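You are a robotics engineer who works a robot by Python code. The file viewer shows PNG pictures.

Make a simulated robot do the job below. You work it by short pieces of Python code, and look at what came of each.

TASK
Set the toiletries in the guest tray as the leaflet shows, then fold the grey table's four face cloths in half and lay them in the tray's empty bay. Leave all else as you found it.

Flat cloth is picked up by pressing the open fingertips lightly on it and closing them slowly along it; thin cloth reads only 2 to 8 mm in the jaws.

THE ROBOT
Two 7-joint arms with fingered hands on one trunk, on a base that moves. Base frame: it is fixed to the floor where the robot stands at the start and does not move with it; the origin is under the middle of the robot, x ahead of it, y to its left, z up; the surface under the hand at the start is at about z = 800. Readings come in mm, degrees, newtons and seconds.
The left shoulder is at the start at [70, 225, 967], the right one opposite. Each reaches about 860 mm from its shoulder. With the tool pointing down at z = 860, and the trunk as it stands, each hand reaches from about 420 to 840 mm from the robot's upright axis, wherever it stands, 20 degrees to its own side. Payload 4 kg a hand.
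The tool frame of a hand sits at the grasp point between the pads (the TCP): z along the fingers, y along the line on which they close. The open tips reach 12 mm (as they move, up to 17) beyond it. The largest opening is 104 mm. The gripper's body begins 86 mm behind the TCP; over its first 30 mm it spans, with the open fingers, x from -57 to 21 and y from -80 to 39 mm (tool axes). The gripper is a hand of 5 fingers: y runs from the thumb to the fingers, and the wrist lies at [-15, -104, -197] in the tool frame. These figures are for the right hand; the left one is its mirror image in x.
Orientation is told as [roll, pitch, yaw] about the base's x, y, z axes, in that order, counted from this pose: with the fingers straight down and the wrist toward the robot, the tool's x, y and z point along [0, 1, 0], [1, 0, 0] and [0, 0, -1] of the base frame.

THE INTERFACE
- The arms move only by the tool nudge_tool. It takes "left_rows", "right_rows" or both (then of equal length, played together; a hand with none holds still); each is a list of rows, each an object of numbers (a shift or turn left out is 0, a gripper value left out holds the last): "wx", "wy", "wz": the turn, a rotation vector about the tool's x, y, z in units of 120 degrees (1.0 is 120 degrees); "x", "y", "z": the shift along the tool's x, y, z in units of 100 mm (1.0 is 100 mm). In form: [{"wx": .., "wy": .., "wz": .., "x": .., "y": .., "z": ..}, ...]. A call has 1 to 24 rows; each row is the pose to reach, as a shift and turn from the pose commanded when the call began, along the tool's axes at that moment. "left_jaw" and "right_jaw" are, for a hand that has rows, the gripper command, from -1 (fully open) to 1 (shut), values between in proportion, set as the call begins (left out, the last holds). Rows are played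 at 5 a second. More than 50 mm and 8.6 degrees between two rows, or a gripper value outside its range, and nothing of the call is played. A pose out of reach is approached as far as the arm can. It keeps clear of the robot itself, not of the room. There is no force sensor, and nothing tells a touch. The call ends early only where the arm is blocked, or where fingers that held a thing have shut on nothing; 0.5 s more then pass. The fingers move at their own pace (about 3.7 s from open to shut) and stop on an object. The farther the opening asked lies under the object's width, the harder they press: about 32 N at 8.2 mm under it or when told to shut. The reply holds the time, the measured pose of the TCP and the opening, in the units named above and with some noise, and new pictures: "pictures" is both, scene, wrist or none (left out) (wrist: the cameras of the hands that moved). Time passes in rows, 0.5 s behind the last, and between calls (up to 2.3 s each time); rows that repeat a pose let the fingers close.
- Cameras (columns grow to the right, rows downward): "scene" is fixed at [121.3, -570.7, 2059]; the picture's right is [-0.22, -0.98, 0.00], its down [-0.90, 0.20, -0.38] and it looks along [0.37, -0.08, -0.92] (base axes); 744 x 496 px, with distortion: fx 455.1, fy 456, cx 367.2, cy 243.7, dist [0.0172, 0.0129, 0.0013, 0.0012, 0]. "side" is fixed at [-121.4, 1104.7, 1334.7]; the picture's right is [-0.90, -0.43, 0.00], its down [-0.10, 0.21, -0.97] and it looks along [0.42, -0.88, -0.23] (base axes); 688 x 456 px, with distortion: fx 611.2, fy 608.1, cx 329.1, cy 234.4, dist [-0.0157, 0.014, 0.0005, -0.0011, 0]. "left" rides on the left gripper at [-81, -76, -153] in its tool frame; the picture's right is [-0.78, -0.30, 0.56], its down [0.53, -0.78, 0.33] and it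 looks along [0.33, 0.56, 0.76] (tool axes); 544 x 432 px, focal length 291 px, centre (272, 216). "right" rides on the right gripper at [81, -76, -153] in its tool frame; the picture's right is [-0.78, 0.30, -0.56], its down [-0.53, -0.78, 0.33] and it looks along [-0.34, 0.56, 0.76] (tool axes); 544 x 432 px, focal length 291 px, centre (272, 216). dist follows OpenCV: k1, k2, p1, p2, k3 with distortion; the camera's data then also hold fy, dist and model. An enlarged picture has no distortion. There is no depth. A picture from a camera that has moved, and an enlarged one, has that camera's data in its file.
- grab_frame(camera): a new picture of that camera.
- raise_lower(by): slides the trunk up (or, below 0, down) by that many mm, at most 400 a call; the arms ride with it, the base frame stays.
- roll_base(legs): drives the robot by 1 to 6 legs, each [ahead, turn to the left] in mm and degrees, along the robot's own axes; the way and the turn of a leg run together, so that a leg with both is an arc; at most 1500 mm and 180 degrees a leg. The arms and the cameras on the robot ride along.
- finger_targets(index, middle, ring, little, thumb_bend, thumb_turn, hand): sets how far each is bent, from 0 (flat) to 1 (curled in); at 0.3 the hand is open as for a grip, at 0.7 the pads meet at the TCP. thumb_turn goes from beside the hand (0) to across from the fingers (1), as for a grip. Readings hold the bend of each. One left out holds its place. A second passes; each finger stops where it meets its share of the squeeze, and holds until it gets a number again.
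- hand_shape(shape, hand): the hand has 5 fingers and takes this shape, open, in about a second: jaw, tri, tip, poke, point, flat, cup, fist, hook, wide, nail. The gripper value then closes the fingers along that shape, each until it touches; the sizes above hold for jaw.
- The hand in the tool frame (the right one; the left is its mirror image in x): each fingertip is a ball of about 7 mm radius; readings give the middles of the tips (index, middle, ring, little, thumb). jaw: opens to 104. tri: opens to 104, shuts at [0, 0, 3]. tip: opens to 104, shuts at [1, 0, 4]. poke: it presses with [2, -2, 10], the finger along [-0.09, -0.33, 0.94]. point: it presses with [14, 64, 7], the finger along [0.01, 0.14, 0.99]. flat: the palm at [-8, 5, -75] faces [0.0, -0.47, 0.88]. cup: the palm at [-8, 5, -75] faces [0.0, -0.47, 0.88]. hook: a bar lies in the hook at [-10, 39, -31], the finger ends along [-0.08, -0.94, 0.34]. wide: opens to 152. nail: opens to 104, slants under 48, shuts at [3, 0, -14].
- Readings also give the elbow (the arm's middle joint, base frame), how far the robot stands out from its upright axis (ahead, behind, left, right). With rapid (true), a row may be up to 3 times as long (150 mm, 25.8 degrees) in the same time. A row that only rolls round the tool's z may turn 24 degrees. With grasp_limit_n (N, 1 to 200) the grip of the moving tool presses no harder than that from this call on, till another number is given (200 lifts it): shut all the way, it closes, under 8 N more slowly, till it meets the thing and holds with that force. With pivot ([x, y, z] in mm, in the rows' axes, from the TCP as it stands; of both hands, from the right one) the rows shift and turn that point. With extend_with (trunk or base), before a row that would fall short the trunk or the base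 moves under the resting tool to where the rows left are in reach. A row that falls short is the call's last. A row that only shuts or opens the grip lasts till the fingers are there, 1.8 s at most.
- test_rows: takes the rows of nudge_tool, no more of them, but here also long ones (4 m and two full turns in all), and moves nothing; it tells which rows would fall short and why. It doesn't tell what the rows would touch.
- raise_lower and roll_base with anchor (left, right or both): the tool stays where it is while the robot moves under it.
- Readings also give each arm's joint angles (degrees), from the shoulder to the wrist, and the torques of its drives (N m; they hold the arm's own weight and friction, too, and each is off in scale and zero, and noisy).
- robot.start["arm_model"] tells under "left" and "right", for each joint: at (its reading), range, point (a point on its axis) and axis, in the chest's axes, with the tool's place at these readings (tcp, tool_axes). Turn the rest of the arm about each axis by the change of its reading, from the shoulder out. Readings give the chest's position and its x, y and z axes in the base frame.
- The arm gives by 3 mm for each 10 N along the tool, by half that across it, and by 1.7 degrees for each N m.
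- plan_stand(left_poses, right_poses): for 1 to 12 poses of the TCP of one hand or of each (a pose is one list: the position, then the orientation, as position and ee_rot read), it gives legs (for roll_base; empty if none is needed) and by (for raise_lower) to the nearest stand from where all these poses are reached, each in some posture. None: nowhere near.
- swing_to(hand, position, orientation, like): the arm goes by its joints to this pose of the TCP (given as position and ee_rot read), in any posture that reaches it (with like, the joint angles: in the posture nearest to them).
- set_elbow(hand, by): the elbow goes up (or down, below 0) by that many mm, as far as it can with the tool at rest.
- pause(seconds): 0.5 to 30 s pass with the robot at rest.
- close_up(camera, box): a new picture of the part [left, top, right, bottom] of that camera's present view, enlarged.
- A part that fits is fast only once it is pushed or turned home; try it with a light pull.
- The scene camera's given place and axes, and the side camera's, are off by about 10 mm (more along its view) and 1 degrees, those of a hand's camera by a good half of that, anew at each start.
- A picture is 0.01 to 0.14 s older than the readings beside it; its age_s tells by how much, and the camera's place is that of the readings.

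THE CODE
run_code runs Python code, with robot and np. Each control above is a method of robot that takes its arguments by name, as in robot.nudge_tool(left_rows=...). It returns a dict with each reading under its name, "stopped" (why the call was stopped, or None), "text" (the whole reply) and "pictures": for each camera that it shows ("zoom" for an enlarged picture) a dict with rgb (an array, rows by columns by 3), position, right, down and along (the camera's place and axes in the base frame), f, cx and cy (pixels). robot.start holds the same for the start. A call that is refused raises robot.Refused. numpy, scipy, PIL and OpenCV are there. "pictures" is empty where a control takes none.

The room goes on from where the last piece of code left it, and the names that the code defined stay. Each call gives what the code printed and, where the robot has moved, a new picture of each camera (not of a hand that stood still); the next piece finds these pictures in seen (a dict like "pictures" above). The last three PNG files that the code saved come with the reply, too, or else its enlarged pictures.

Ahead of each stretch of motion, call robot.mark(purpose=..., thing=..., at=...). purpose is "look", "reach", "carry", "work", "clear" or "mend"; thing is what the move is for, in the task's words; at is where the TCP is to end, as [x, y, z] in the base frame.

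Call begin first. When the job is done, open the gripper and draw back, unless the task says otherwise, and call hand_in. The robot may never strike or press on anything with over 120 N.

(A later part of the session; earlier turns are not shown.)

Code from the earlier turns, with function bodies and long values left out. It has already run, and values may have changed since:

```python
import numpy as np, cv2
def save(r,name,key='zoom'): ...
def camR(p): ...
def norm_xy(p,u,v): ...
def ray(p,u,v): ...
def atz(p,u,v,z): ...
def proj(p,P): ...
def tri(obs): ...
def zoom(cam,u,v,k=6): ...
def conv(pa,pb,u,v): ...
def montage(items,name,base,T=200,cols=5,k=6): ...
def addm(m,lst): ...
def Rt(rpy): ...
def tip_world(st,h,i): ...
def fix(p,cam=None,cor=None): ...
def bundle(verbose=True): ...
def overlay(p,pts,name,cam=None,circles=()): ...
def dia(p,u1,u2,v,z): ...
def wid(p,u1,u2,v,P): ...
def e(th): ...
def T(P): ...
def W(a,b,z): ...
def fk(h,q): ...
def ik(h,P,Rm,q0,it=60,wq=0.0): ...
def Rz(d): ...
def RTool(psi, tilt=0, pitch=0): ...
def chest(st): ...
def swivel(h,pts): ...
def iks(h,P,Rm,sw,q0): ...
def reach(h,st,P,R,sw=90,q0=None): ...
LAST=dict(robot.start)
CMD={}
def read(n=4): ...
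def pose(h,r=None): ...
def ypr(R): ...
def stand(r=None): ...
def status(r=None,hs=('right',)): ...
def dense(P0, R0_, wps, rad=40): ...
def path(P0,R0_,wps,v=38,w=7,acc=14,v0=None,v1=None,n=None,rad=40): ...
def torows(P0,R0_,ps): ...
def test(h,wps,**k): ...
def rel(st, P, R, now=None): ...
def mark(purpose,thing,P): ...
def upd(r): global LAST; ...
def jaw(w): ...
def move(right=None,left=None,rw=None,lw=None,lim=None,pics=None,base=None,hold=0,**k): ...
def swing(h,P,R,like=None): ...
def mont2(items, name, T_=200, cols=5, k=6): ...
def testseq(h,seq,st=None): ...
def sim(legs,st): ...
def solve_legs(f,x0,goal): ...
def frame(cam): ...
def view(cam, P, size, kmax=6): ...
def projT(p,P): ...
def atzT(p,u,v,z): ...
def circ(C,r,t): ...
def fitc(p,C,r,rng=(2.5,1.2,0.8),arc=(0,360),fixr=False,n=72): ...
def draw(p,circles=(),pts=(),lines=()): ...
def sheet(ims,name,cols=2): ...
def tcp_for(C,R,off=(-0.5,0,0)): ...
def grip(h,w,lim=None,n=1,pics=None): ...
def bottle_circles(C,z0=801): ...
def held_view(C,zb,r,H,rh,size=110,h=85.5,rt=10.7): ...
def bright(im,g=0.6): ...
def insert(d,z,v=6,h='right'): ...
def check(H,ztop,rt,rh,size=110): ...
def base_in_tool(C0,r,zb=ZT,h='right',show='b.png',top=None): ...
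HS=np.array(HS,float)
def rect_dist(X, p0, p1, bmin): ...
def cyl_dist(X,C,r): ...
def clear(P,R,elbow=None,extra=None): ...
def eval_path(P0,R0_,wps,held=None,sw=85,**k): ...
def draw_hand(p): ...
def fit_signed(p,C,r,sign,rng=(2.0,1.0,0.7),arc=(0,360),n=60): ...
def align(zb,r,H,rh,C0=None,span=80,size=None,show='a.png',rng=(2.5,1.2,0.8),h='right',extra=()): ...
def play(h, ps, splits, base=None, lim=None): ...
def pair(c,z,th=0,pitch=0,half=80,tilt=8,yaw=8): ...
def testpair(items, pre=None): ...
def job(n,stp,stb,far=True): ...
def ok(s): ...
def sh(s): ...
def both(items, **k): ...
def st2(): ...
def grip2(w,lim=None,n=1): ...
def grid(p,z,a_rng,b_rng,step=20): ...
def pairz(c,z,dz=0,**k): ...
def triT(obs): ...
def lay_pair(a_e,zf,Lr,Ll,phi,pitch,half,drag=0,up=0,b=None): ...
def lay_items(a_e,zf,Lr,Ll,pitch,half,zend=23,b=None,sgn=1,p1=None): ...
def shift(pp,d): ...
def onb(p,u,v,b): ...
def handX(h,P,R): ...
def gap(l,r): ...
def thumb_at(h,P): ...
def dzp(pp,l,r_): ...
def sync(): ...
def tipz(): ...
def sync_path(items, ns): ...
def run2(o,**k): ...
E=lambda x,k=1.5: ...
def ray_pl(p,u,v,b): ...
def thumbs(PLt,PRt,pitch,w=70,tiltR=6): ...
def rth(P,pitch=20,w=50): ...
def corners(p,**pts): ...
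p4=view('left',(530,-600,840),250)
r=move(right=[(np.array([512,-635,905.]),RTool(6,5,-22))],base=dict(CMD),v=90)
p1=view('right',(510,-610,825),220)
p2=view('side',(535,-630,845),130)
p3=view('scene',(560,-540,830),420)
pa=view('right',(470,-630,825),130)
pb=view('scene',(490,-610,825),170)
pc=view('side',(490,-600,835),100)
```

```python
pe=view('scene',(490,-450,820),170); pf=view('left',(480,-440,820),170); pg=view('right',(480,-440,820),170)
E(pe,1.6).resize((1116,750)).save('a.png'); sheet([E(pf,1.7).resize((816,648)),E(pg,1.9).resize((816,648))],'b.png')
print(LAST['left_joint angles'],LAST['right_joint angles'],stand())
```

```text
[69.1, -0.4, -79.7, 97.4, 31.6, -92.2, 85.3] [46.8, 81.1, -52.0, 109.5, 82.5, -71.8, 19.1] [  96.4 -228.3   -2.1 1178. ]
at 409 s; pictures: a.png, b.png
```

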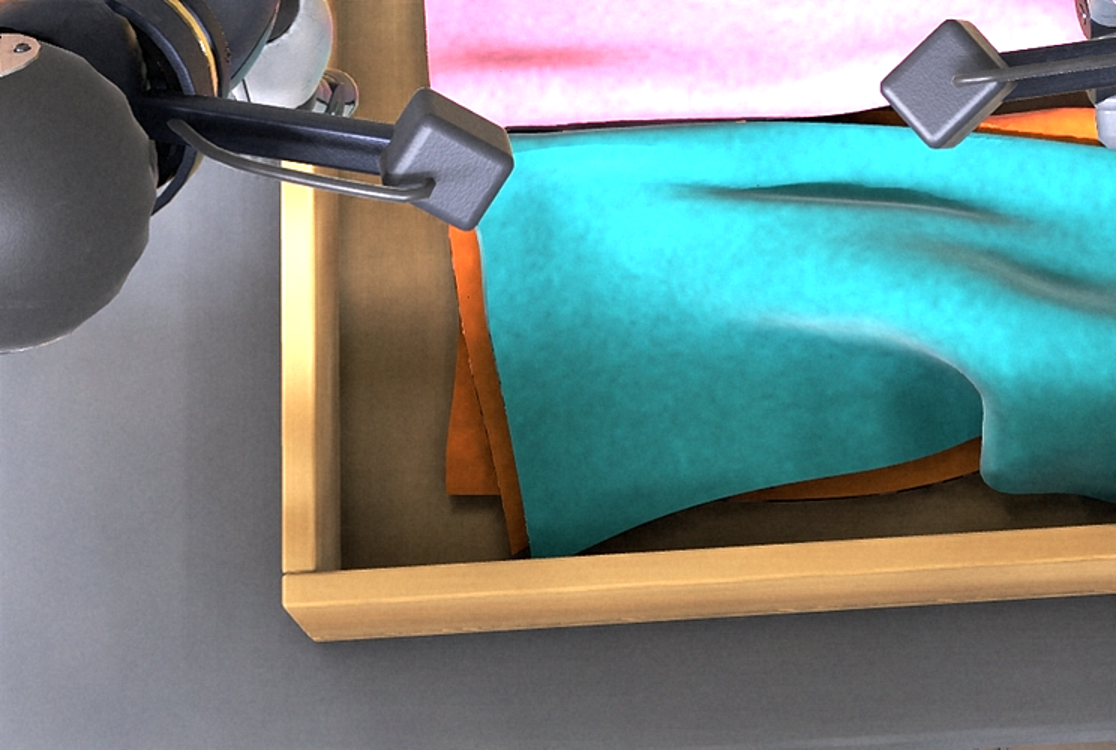

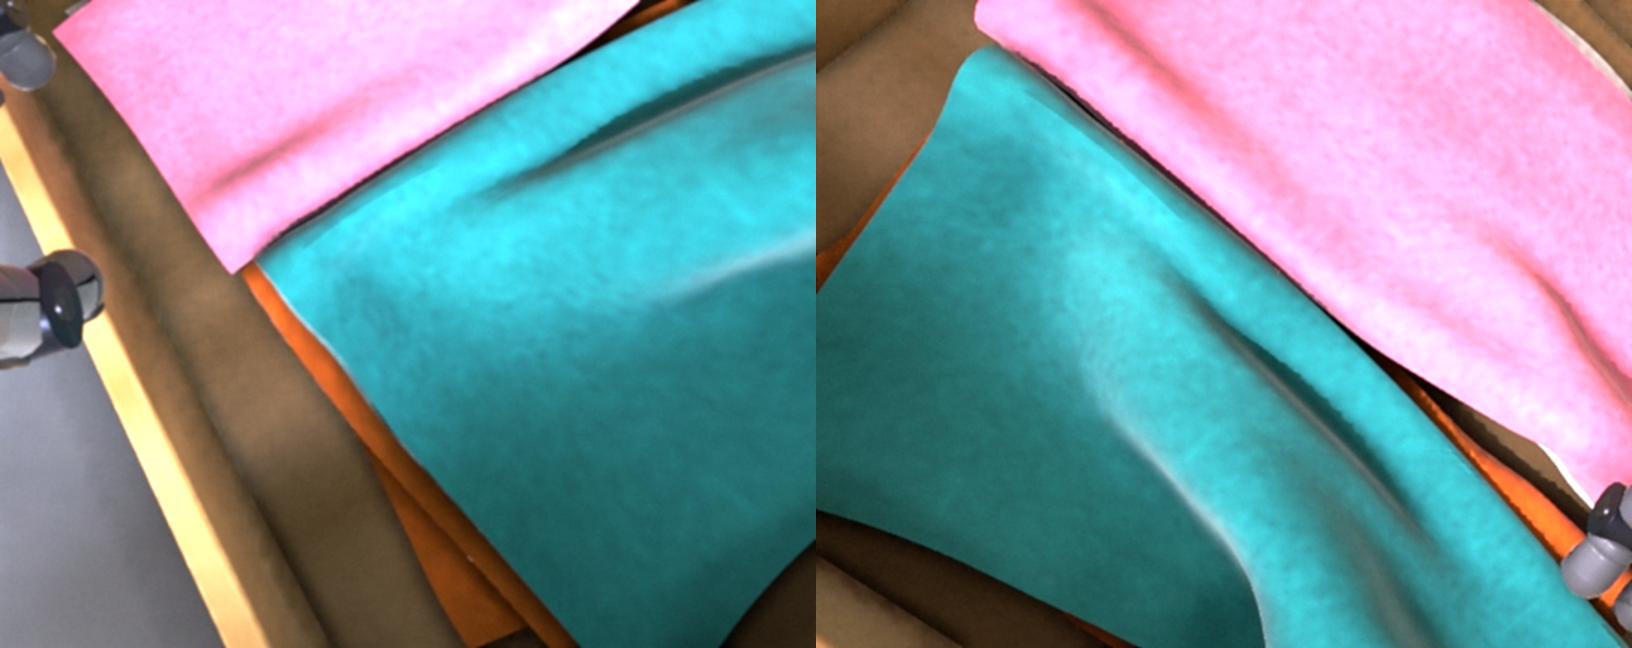

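```python
for nm,uv,z in [('o bot corner',(447,496),812),('o top corner',(512,558),813),('teal corner',(532,562),817),('o top edge',(450,230),818),('teal edge',(480,230),824),('teal edge2',(505,410),820)]:
    print(nm,np.round(atzT(pe,uv[0]/1.5,uv[1]/1.5,z),1))
print('teal fold L',triT([(pf,255/1.5,262/1.5),(pg,(985-816)/1.5,45/1.5)]))
print('pink fold L',triT([(pf,236/1.5,272/1.5),(pg,(978-816)/1.5,20/1.5)]))
print(np.round(pose('left')[1],3)); print(np.round(RTool(-4,-4,0),3))
```

```text
o bot corner [ 456.7 -416.1  812. ]
o top corner [ 436.6 -435.5  813. ]
teal corner [ 434.4 -441.9  817. ]
o top edge [ 537.7 -419.   818. ]
teal edge [ 535.6 -428.9  824. ]
teal edge2 [ 480.2 -435.   820. ]
teal fold L (array([ 557.1, -425.9,  844.2]), [1.2, 1.2])
pink fold L (array([ 560.3, -418.9,  840.7]), [0.4, 0.4])
[[ 0.1  1.   0. ]
 [ 1.  -0.1 -0.1]
 [-0.1  0.  -1. ]]
[[ 0.1  1.  -0. ]
 [ 1.  -0.1 -0.1]
 [-0.1  0.  -1. ]]
at 409 s; pictures: none, as the robot has not moved
```

```python
def tipP(P,R): return (np.array(P,float)-R@np.array([0,-8,3.]),R)
def RP(psi,tilt,pit): return RTool(psi,tilt,pit)
sync()
A={'left':tipP((464,-462,868),RP(0,-4,0)),'right':tipP((515,-645,868),RP(0,4,6))}
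B={'left':tipP((464,-462,827),RP(0,-4,0)),'right':tipP((515,-645,828),RP(0,4,8))}
C={'left':tipP((477,-437,827),RP(-10,-4,0)),'right':tipP((542,-640,828),RP(8,4,8))}
D={'left':tipP((477,-437,900),RP(-10,-4,0)),'right':tipP((542,-640,900),RP(8,4,0))}
print(testpair([(None,x) for x in (A,B,C,D)]))
for x in (A,B,C,D): print(round(gap(x['left'],x['right']),1))
for h in ('left','right'):
    for x in (B,C):
        X,rr=handX(h,*x[h]); low=X[:,2]-rr<866
        print(h,'below rim: a min',(X[low,0]-rr[low]).min().round(1),'b',(X[low,1]-rr[low]).min().round(1),(X[low,1]+rr[low]).max().round(1))
```

```text
every row is in reach
6.9
3.6
52.6
62.7
left below rim: a min 424.0 b -479.0 -422.9
left below rim: a min 437.7 b -462.2 -401.0
right below rim: a min 461.0 b -663.9 -628.3
right below rim: a min 488.6 b -659.2 -617.7
at 409 s; pictures: scene, side
```

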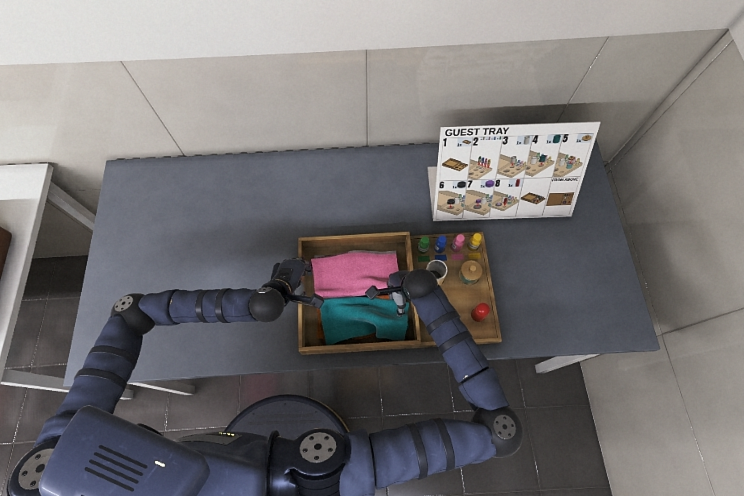

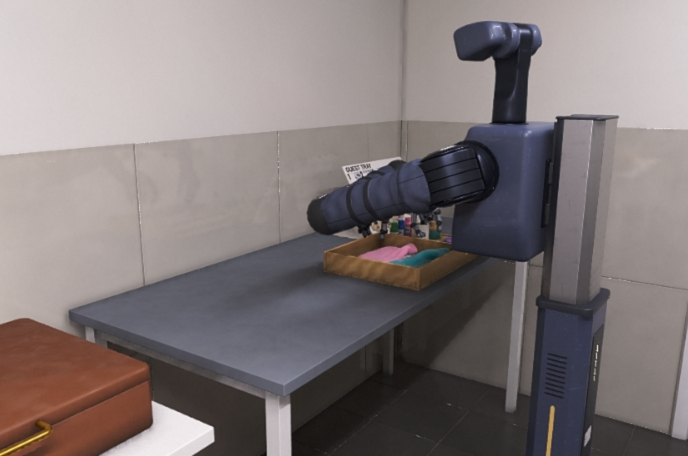

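```python
A={'left':tipP((468,-460,872),RP(-9,-6,-4)),'right':tipP((515,-645,872),RP(9,6,4))}
B={'left':tipP((468,-460,827.5),RP(-9,-6,-4)),'right':tipP((515,-645,828),RP(9,6,8))}
C={'left':tipP((481,-436,827.5),RP(-18,-6,-4)),'right':tipP((542,-640,828),RP(15,6,8))}
D={'left':tipP((481,-436,900),RP(-18,-6,-4)),'right':tipP((542,-640,900),RP(15,6,0))}
print(testpair([(None,x) for x in (A,B,C,D)]))
o=sync_path([(A,),(B,)],[8,5])
print([round(gap(l,r_),0) for l,r_ in zip(o['left'],o['right'])], gap(C['left'],C['right']))
print([np.round(l[0]).tolist() for l in o['left']])
for h in ('left','right'):
    for x in (B,C):
        X,rr=handX(h,*x[h]); low=X[:,2]-rr<866
        print(h,'below rim: a min',(X[low,0]-rr[low]).min().round(1),'b',(X[low,1]-rr[low]).min().round(1),(X[low,1]+rr[low]).max().round(1))
```

```text
every row is in reach
[np.float64(68.0), np.float64(62.0), np.float64(56.0), np.float64(52.0), np.float64(47.0), np.float64(43.0), np.float64(40.0), np.float64(37.0), np.float64(36.0), np.float64(36.0), np.float64(36.0), np.float64(36.0), np.float64(36.0)] 80.90030574495833
[[556.0, -412.0, 927.0], [537.0, -423.0, 920.0], [520.0, -434.0, 913.0], [506.0, -443.0, 906.0], [493.0, -450.0, 898.0], [484.0, -456.0, 890.0], [478.0, -460.0, 882.0], [476.0, -461.0, 874.0], [476.0, -461.0, 866.0], [476.0, -461.0, 857.0], [476.0, -461.0, 849.0], [476.0, -461.0, 839.0], [476.0, -461.0, 830.0]]
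left below rim: a min 430.0 b -483.8 -422.9
left below rim: a min 444.4 b -467.7 -401.3
right below rim: a min 461.9 b -683.8 -622.7
right below rim: a min 490.2 b -678.3 -613.4
at 409 s; pictures: scene, side
```

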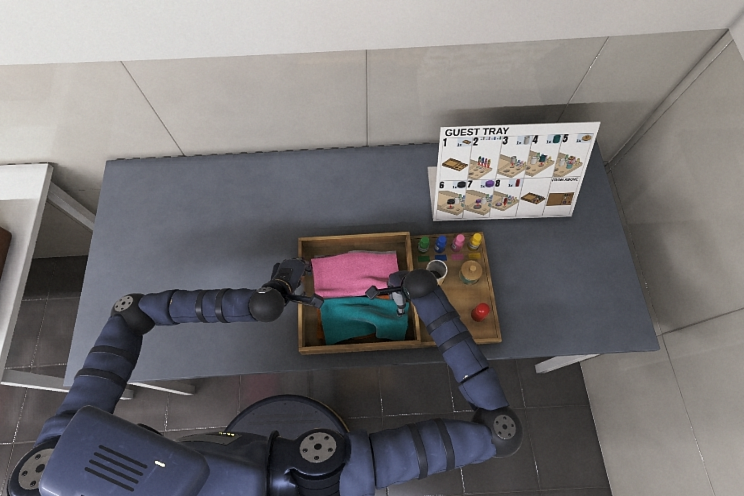

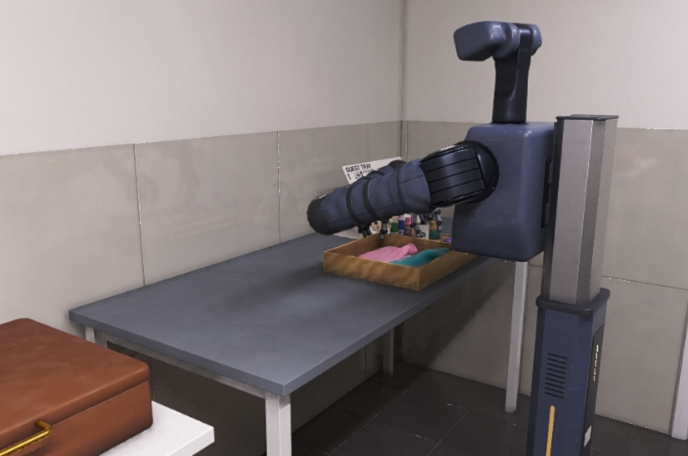

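```python
A={'left':tipP((468,-458,868),RP(-9,-6,-2)),'right':tipP((515,-638,868),RP(10,4,6))}
mark('mend','teal face cloth',(489,-437,830))
r=both([(A,)],rw=0,lw=0,lim=10,base=dict(CMD),n=8)
print(r['left_fingertips'],r['right_fingertips']); tipz()
print(round(gap(CMD['left'],CMD['right']),1))
```

```text
[[-7.6, 4.7, 4.4], [8.8, 3.1, 3.5], [24.7, -7.0, -57.0], [37.2, -8.4, -63.4], [0.1, -4.7, 2.8]] [[10.3, 6.7, 3.1], [-9.5, 4.3, 3.7], [-24.6, -7.3, -56.7], [-36.8, -7.9, -62.1], [0.8, -6.4, 3.0]]
left tip centres [[478.9, -468.4, 867.3], [479.9, -451.9, 866.5], [470.9, -459.2, 868.4]]
right tip centres [[527.2, -624.5, 870.2], [528.3, -644.3, 867.9], [516.0, -636.0, 868.2]]
29.5
at 411 s; pictures: scene, right, left, side
```

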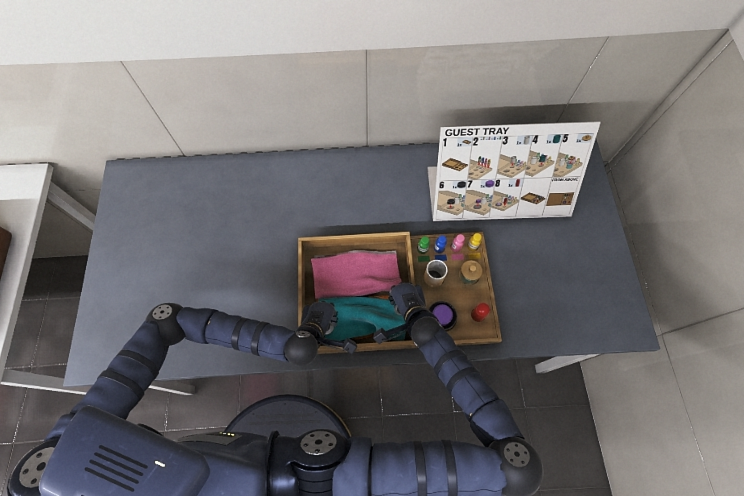

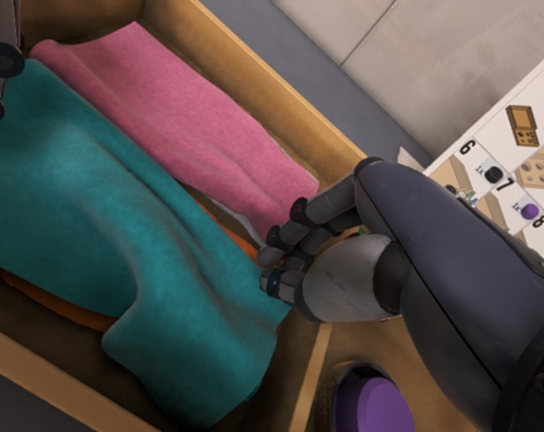

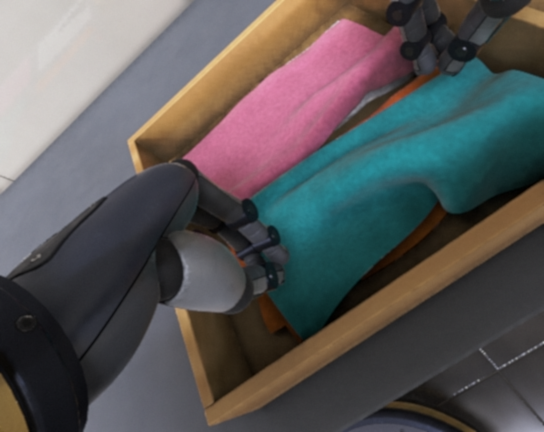

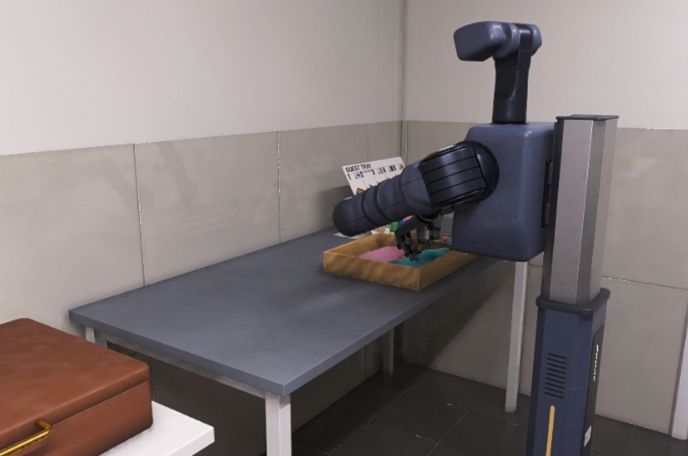

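```python
ph=view('left',(480,-610,830),150); pi_=view('right',(470,-630,830),130)
E(ph,1.7).resize((1088,864)).save('a.png'); E(pi_,1.7).resize((1088,864)).save('b.png')
```

```text
at 411 s; pictures: a.png, b.png
```

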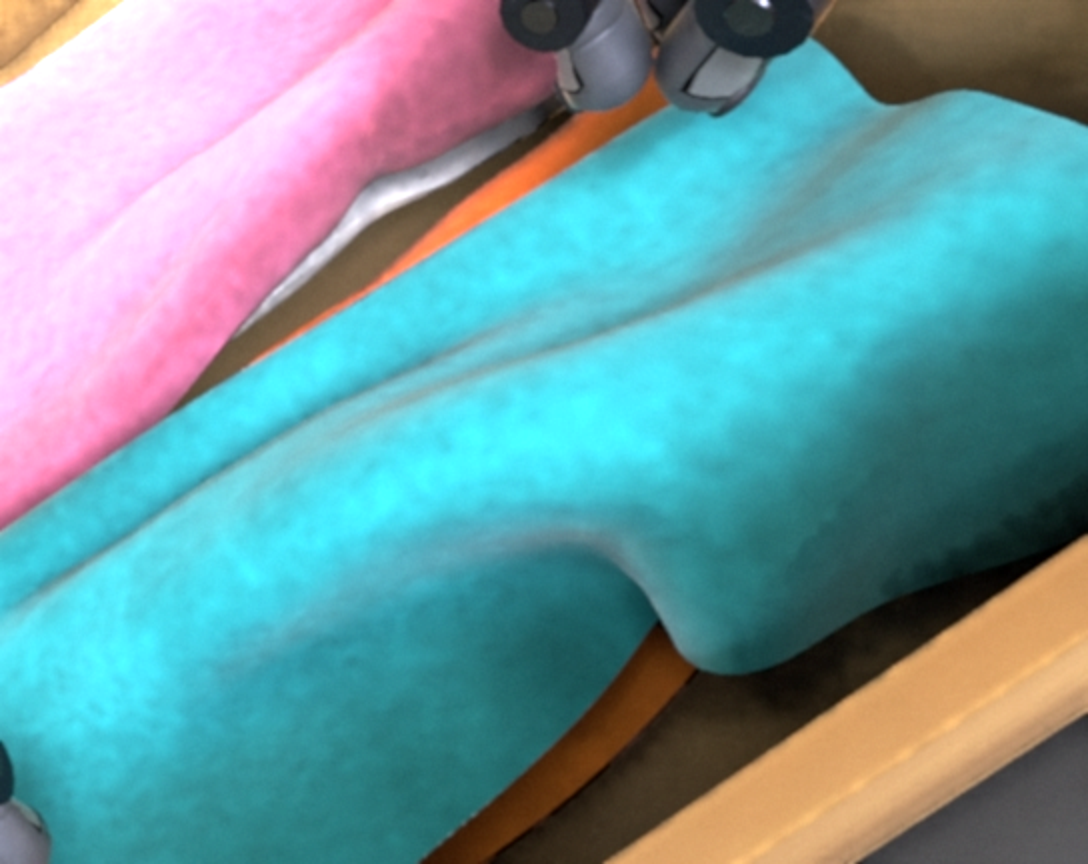

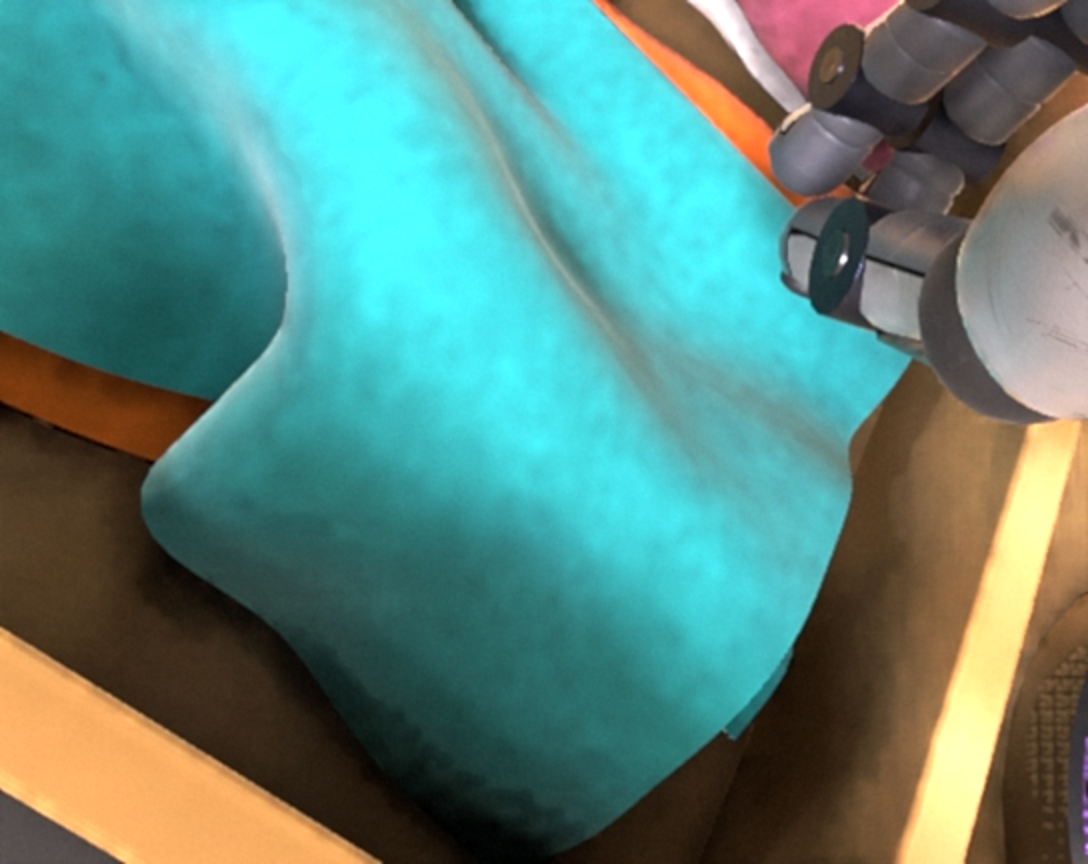

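```python
B={'left':tipP((466,-458,828.8),RP(-9,-6,-2)),'right':tipP((518,-638,828.5),RP(10,4,6))}
C={'left':tipP((478,-435,828.8),RP(-17,-6,-2)),'right':tipP((544,-635,828.5),RP(16,4,6))}
o=sync_path([(B,),(C,)],[5,8])
print(min(gap(l,r_) for l,r_ in zip(o['left'],o['right'])))
r=run2(o); tipz()
ph=view('left',(480,-560,830),260); pi_=view('right',(490,-600,830),220); p3=view('scene',(560,-540,830),420); p2=view('side',(535,-630,845),130)
sheet([E(ph,1.5).resize((816,648)),E(pi_,1.5).resize((816,648))],'a.png'); sheet([E(p3,1.2).resize((972,648)),E(p2,1.2).resize((978,648))],'b.png')
```

```text
29.873262418146922
left tip centres [[485.6, -447.2, 830.9], [488.2, -431.3, 830.0], [480.9, -438.1, 831.0]]
right tip centres [[553.2, -623.3, 830.4], [555.7, -640.7, 829.6], [547.5, -631.7, 830.2]]
at 415 s; pictures: scene, right, left, side, a.png, b.png
```

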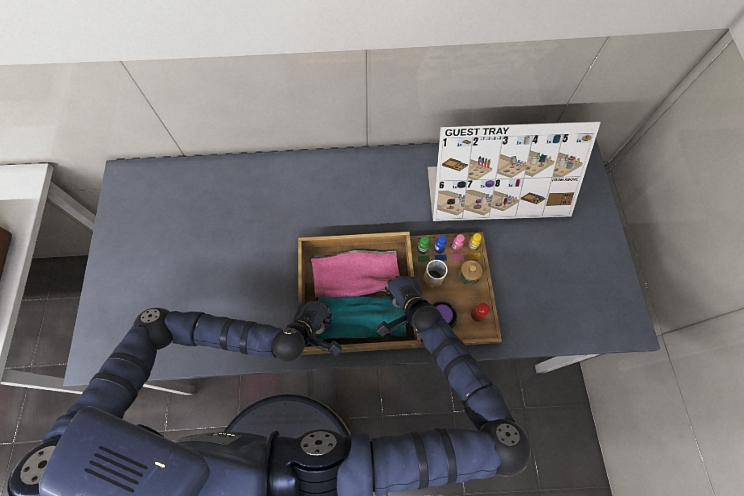

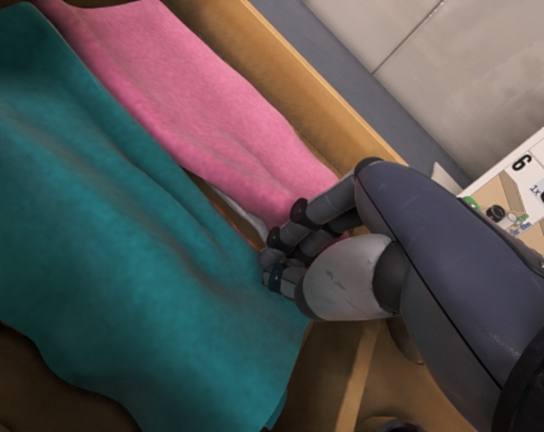

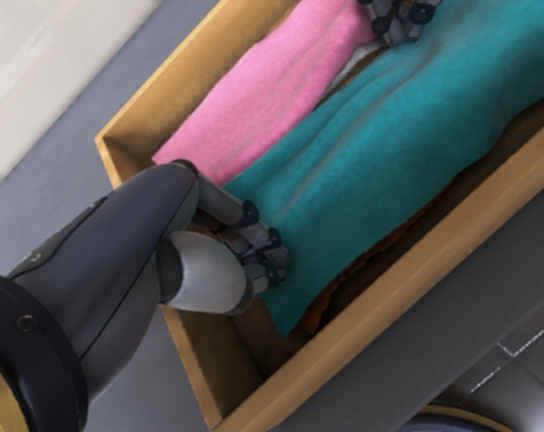

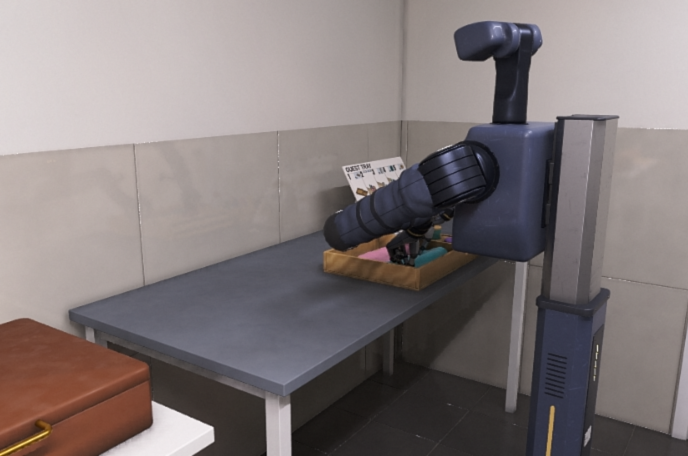

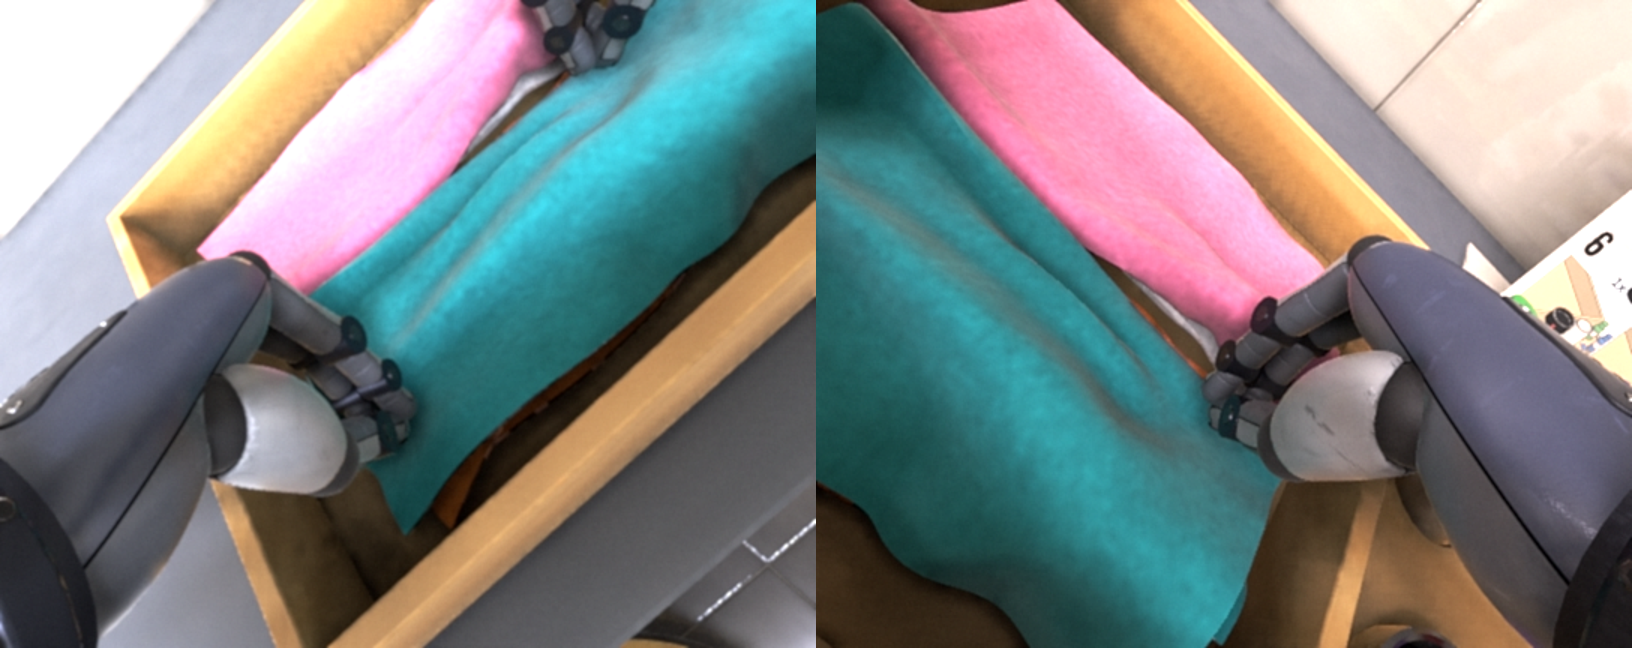

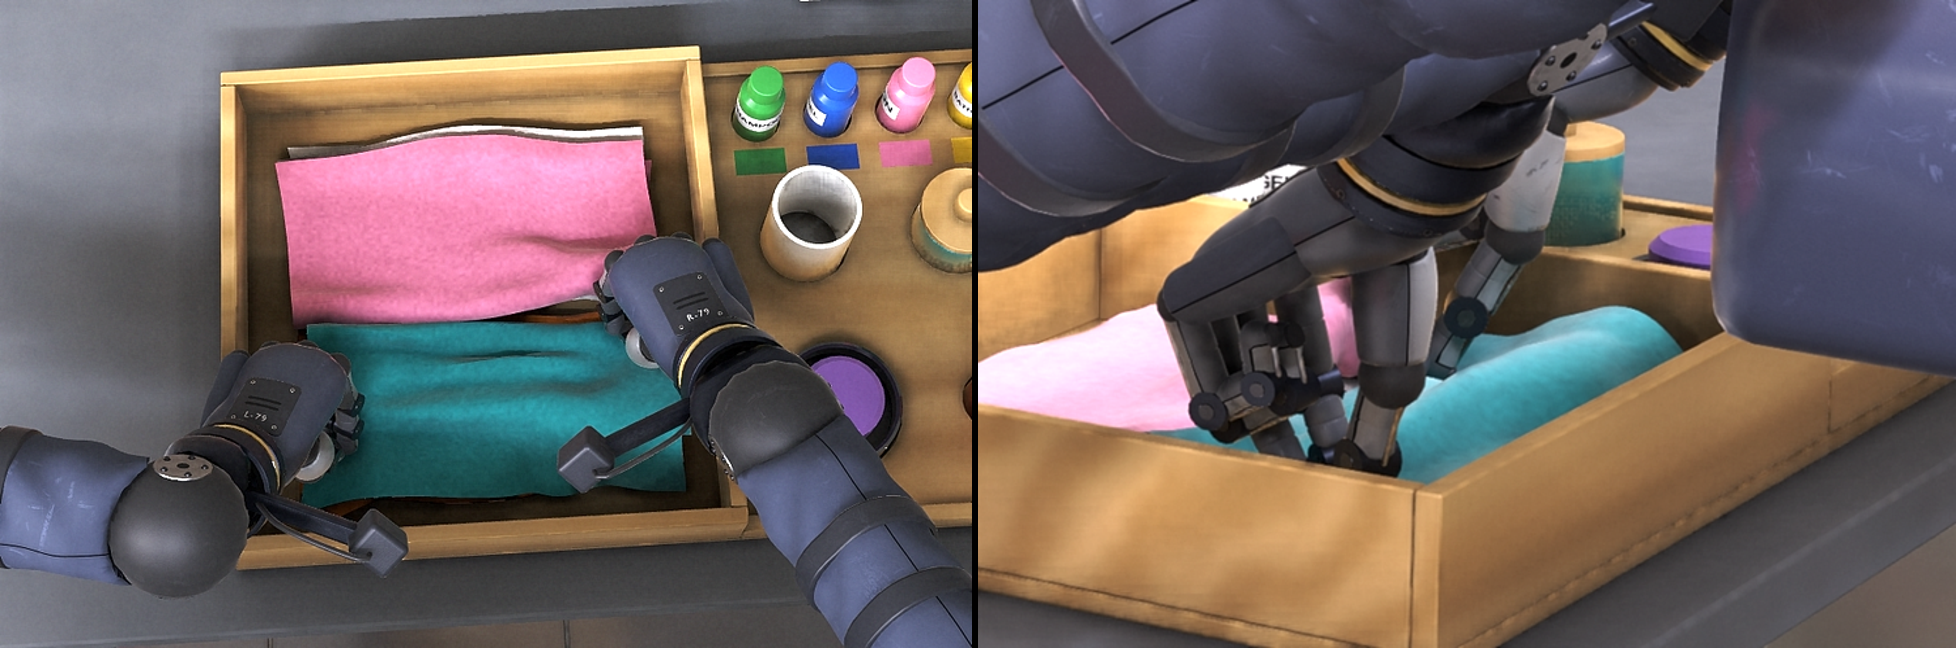

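```python
ph=view('left',(450,-450,815),90); pe=view('scene',(470,-470,820),170); pi_=view('right',(470,-650,830),130); pb=view('scene',(490,-620,825),170)
E(ph,2.2).resize((1088,864)).save('a.png'); sheet([E(pe,1.9).resize((972,648)),E(pb,1.7).resize((972,648))],'b.png'); E(pi_,1.8).resize((1088,864)).save('c.png')
print(pose('left')[0],CMD['left'][0],pose('right')[0],CMD['right'][0]); print(LAST['left_fingertips'],LAST['right_fingertips'])
```

```text
[ 485.3 -438.2  833.1] [ 485.8 -437.1  831.5] [ 550.5 -632.6  832.9] [ 551.4 -633.1  832.3]
[[-8.3, 3.0, 3.0], [7.7, 0.8, 2.2], [25.2, -4.2, -65.5], [37.2, -6.2, -68.8], [-1.0, -4.2, 2.4]] [[8.0, 4.8, 3.6], [-9.4, 2.5, 2.9], [-25.0, -4.9, -63.9], [-37.3, -6.4, -70.2], [1.5, -2.9, 2.5]]
at 415 s; pictures: a.png, b.png, c.png
```

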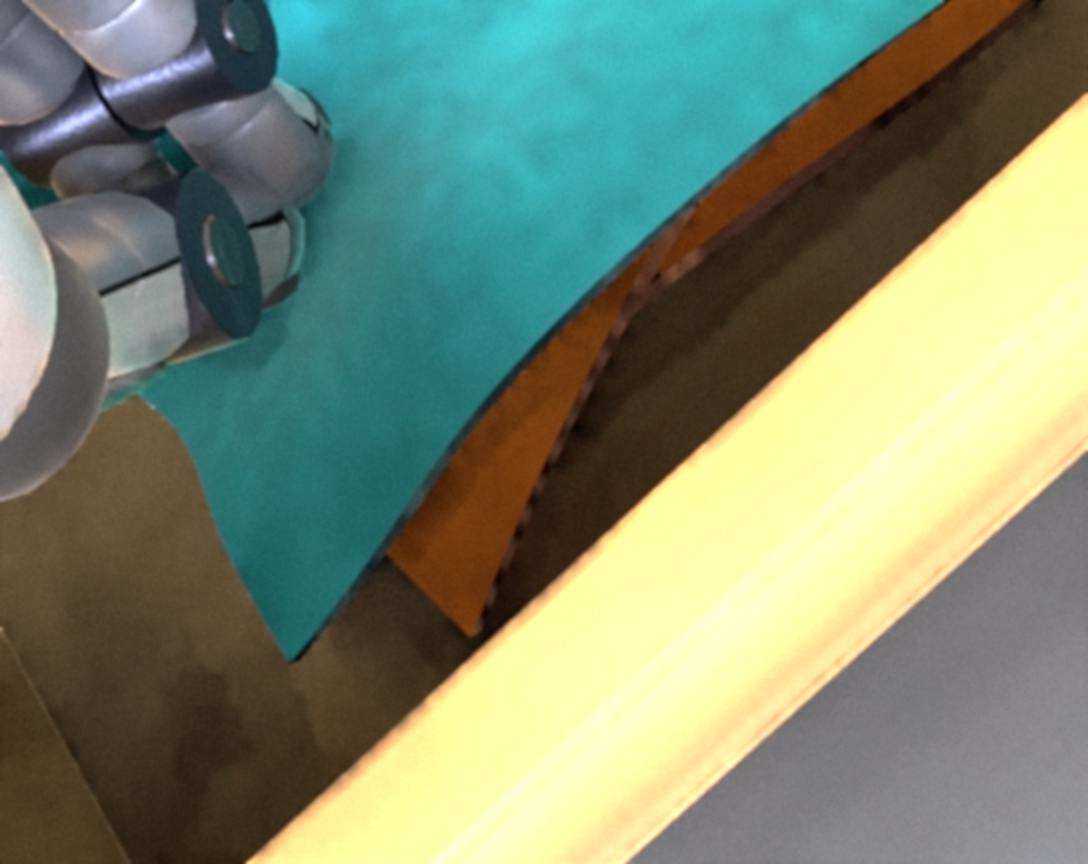

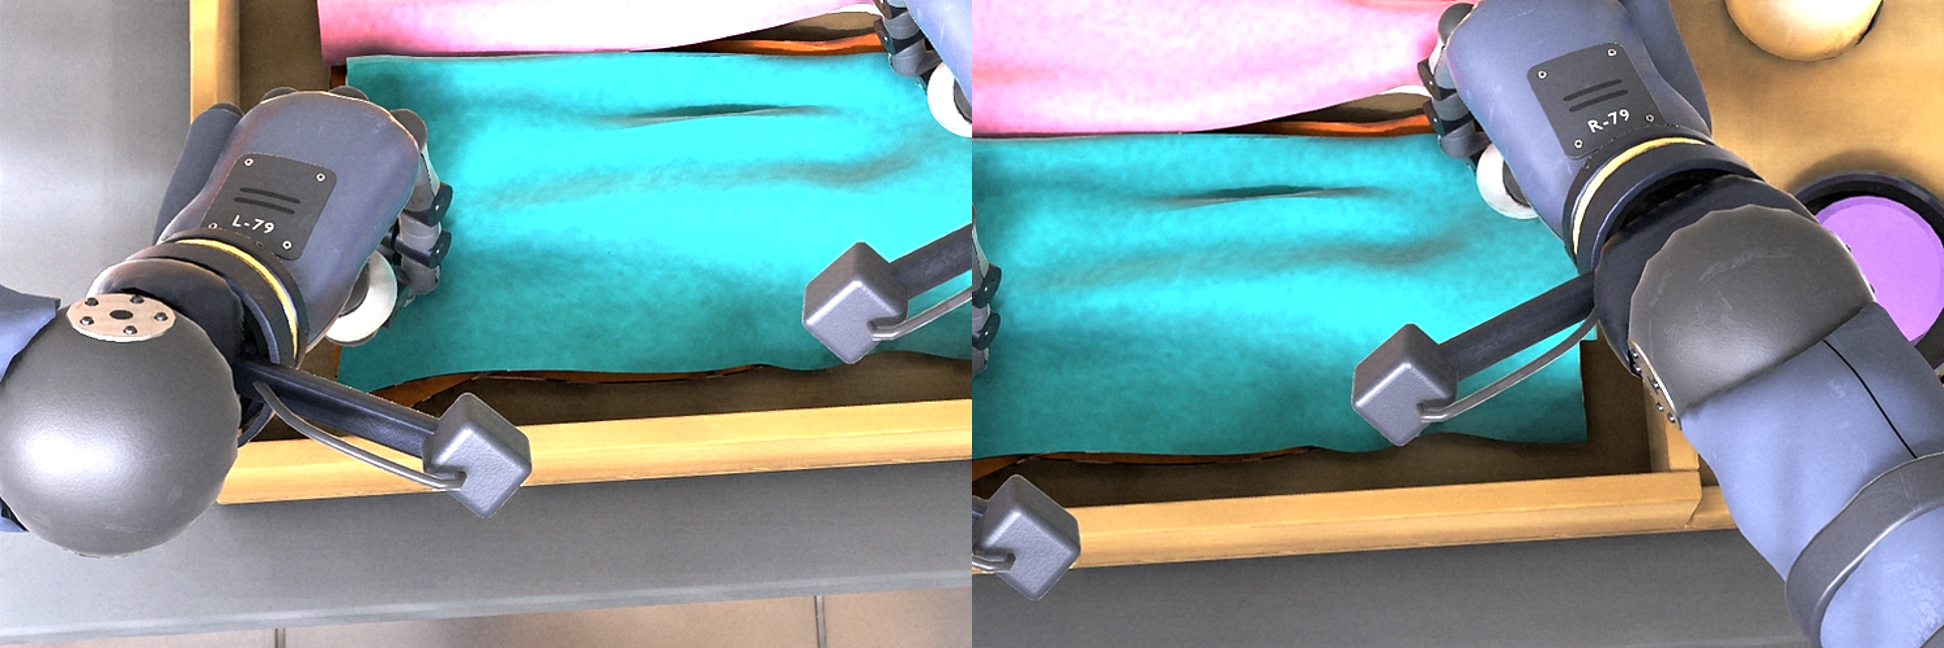

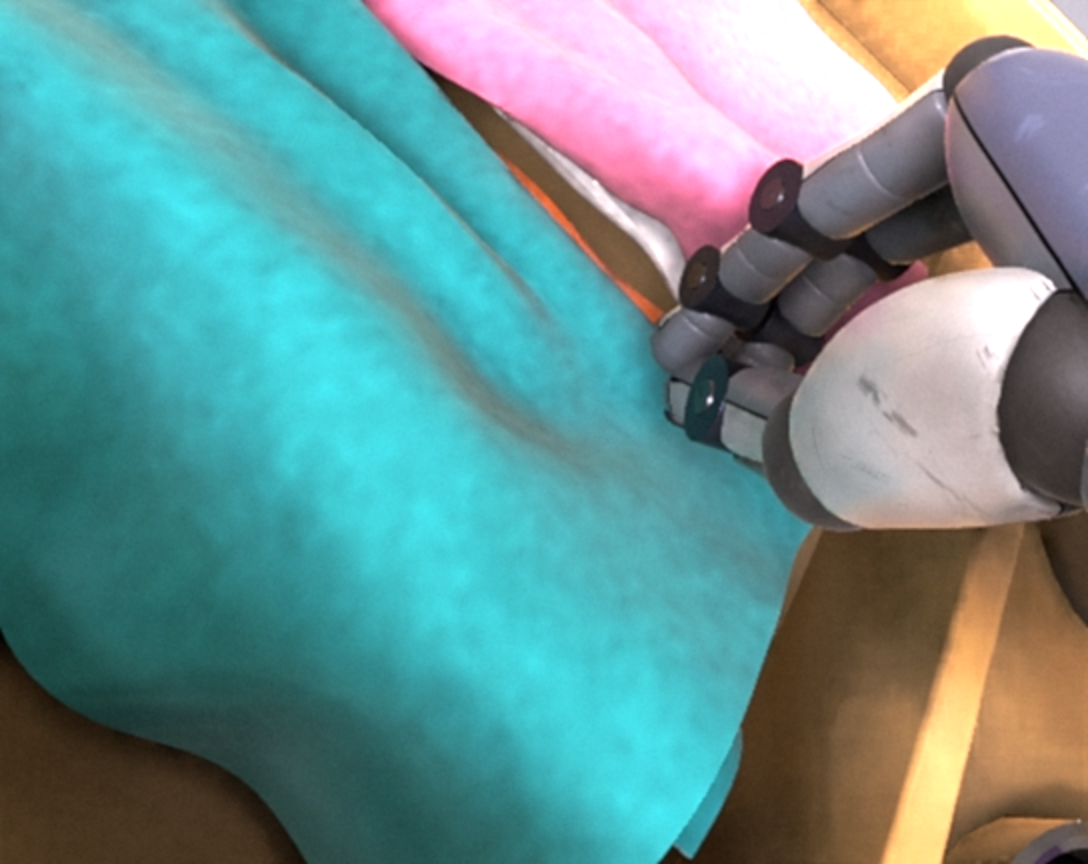

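```python
k=972/744
print('o top corner',atzT(ph,478/2,637/2,811),'teal L corner',atzT(ph,295/2,661/2,822),atzT(ph,295/2,661/2,830))
print('o bot edge',atzT(pe,330/k,365/k,812),'o fold L',atzT(pe,333/k,66/k,816),'teal fold L',atzT(pe,347/k,57/k,840))
print('teal bot R',triT([(pi_,692/2,858/2),(pb,(1598-972)/k,340/k)]))
print('teal top R',atzT(pb,(1588-972)/k,442/k,812),atzT(pb,(1588-972)/k,442/k,822))
print('teal fold mid',atzT(pb,(1400-972)/k,135/k,828))
p2=view('side',(535,-630,845),130); print('crest',onb(p2,(1620-978)/1.4215,306/1.4215,-660))
pl=view('left',(470,-640,830),130); E(pl,1.8).resize((1088,864)).save('a.png')
```

```text
o top corner [ 440.3 -430.6  811. ] teal L corner [ 448.  -416.5  822. ] [ 445.6 -419.3  830. ]
o bot edge [ 462.4 -414.6  812. ] o fold L [ 569.1 -417.8  816. ] teal fold L [ 565.2 -425.3  840. ]
teal bot R (array([ 478.5, -665.9,  842.8]), [0.2, 0.2])
teal top R [ 449.4 -662.1  812. ] [ 447.5 -661.2  822. ]
teal fold mid [ 559.3 -603.8  828. ]
crest [ 487.8 -660.   852.4]
at 415 s; pictures: a.png
```

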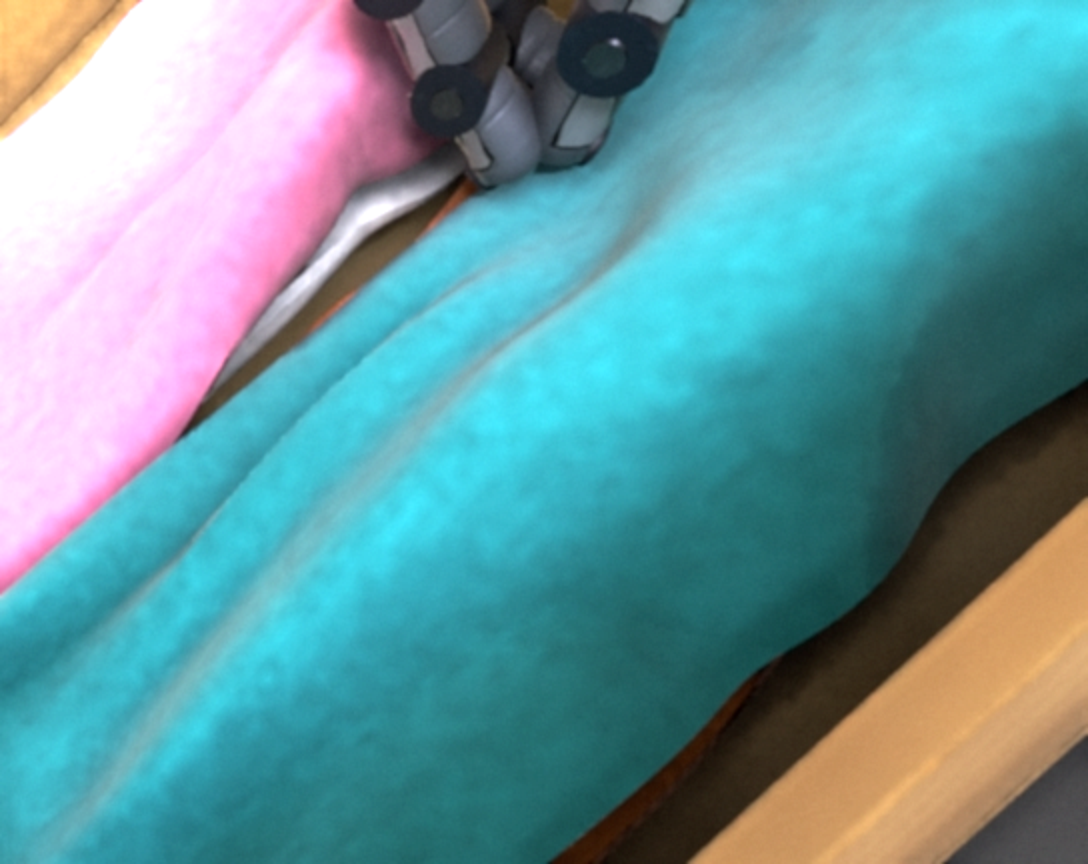

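```python
print(LAST["right joints allow a turn about the tool's z of"], LAST['right_joint angles'])
print(HS)
for yaw in (60,75,90):
    print(yaw,end=' '); testseq('right',[((548,-633,880),RTool(18,4,6)),((470,-622,900),RTool(yaw,3,0)),((455,-622,822),RTool(yaw,3,2)),((500,-595,910),RTool(yaw,3,2))])
print(robot.start['arm_model']['right'] if False else [ (j['range']) for j in robot.start['arm_model']['right']['joints']] if 'joints' in robot.start['arm_model']['right'] else robot.start['arm_model']['right'].keys())
```

```text
[0.0, 0.0] [35.2, 86.7, -63.3, 109.5, 72.3, -21.7, 12.6]
[[   9.    29.     4.     8. ]
 [   9.    37.    -8.     8.5]
 [  10.    42.5  -32.     9. ]
 [  10.    37.   -54.     9. ]
 [  11.    31.   -75.    12. ]
 [  -9.    30.     4.     8. ]
 [  -9.    43.   -11.     8.5]
 [  -9.    51.5  -38.     9. ]
 [  -9.    43.   -60.     9. ]
 [  -9.    33.   -80.    12. ]
 [ -28.    30.   -80.    12. ]
 [ -27.    23.   -43.     9. ]
 [ -26.    -3.   -45.     8. ]
 [ -46.    24.   -85.    12. ]
 [ -43.    18.   -52.     9. ]
 [ -39.    -3.   -52.     8. ]
 [   0.   -30.     3.     8. ]
 [   0.   -39.   -15.     9. ]
 [   2.   -43.   -50.    12. ]
 [   4.   -38.   -85.    20. ]
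 [ -41.    20.   -90.    17. ]
 [ -18.    20.   -90.    17. ]
 [   5.    20.   -90.    17. ]
 [ -41.     1.2 -102.5   17. ]
 [ -18.     1.2 -102.5   17. ]
 [   5.     1.2 -102.5   17. ]
 [ -41.   -17.5 -115.    17. ]
 [ -18.   -17.5 -115.    17. ]
 [   5.   -17.5 -115.    17. ]
 [ -41.   -36.2 -127.5   17. ]
 [ -18.   -36.2 -127.5   17. ]
 [   5.   -36.2 -127.5   17. ]
 [ -41.   -55.  -140.    17. ]
 [ -18.   -55.  -140.    17. ]
 [   5.   -55.  -140.    17. ]
 [ -15.   -62.  -142.    36. ]
 [ -15.   -83.  -170.    36. ]
 [ -15.  -104.  -197.    40. ]
 [  86.   -84.  -164.    29. ]
 [  55.   -80.  -160.    12. ]]
60 every row is in reach
75 every row is in reach
90 every row is in reach
dict_keys(['at', 'range', 'point', 'axis', 'slides', 'tcp', 'tool_axes'])
at 415 s; pictures: scene, side
```

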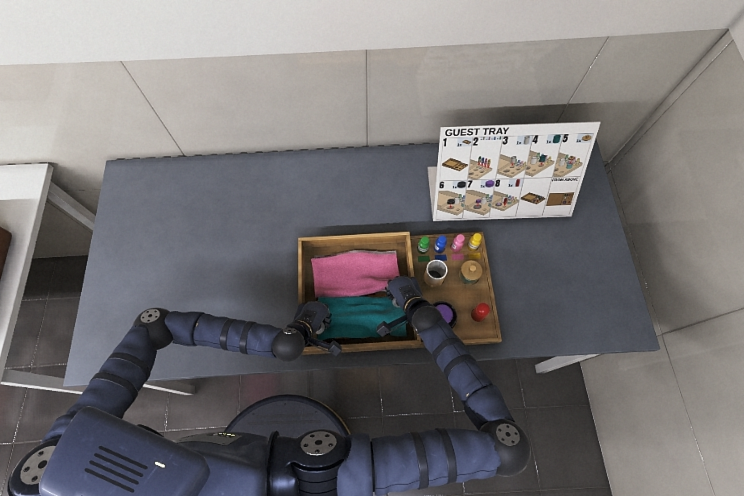

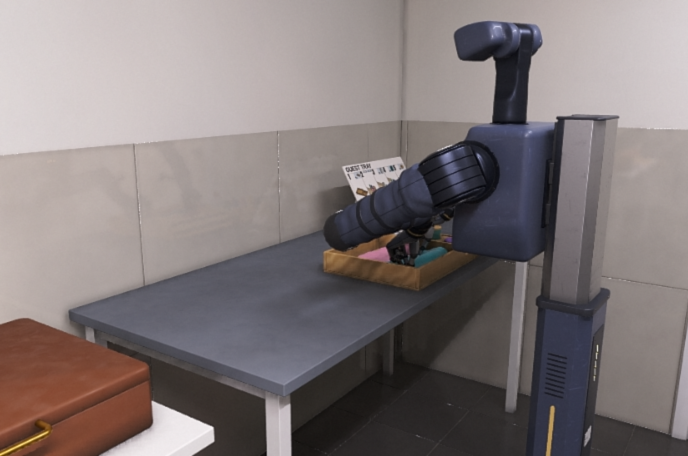

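```python
mark('mend','teal face cloth',(456,-622,880))
r=move(right=[(np.array([546,-633,865.]),RTool(16,4,6))],base=dict(CMD),v=90)
r=move(right=[(np.array([505,-626,895.]),RTool(50,3,3),30),(np.array([456,-622,885.]),RTool(95,3,2))],rw=40,lim=20,base=dict(CMD),v=90,n=12)
print(r['right_fingertips'],r['right_joint angles'],r['right_elbow']); tipz()
p1=view('right',(490,-640,830),150); p2=view('side',(500,-630,845),130); p3=view('scene',(520,-560,830),300); p4=view('left',(470,-580,830),200)
E(p1,1.7).resize((1088,864)).save('a.png')
sheet([E(p3,1.3).resize((972,648)),E(p2,1.2).resize((978,648))],'b.png'); E(p4,1.7).resize((1088,864)).save('c.png')
```

```text
Traceback (most recent call last):
  File "code201", line 4, in <module>
    r=move(right=[(np.array([505,-626,895.]),RTool(50,3,3),30),(np.array([456,-622,885.]),RTool(95,3,2))],rw=40,lim=20,base=dict(CMD),v=90,n=12)
  File "code14", line 22, in move
    r=upd(robot.nudge_tool(**a))
          ~~~~~~~~~~~~~~~~^^^^^
Refused: row 5 steps farther than a row can; nothing moved
at 416 s; pictures: scene, right, side
```

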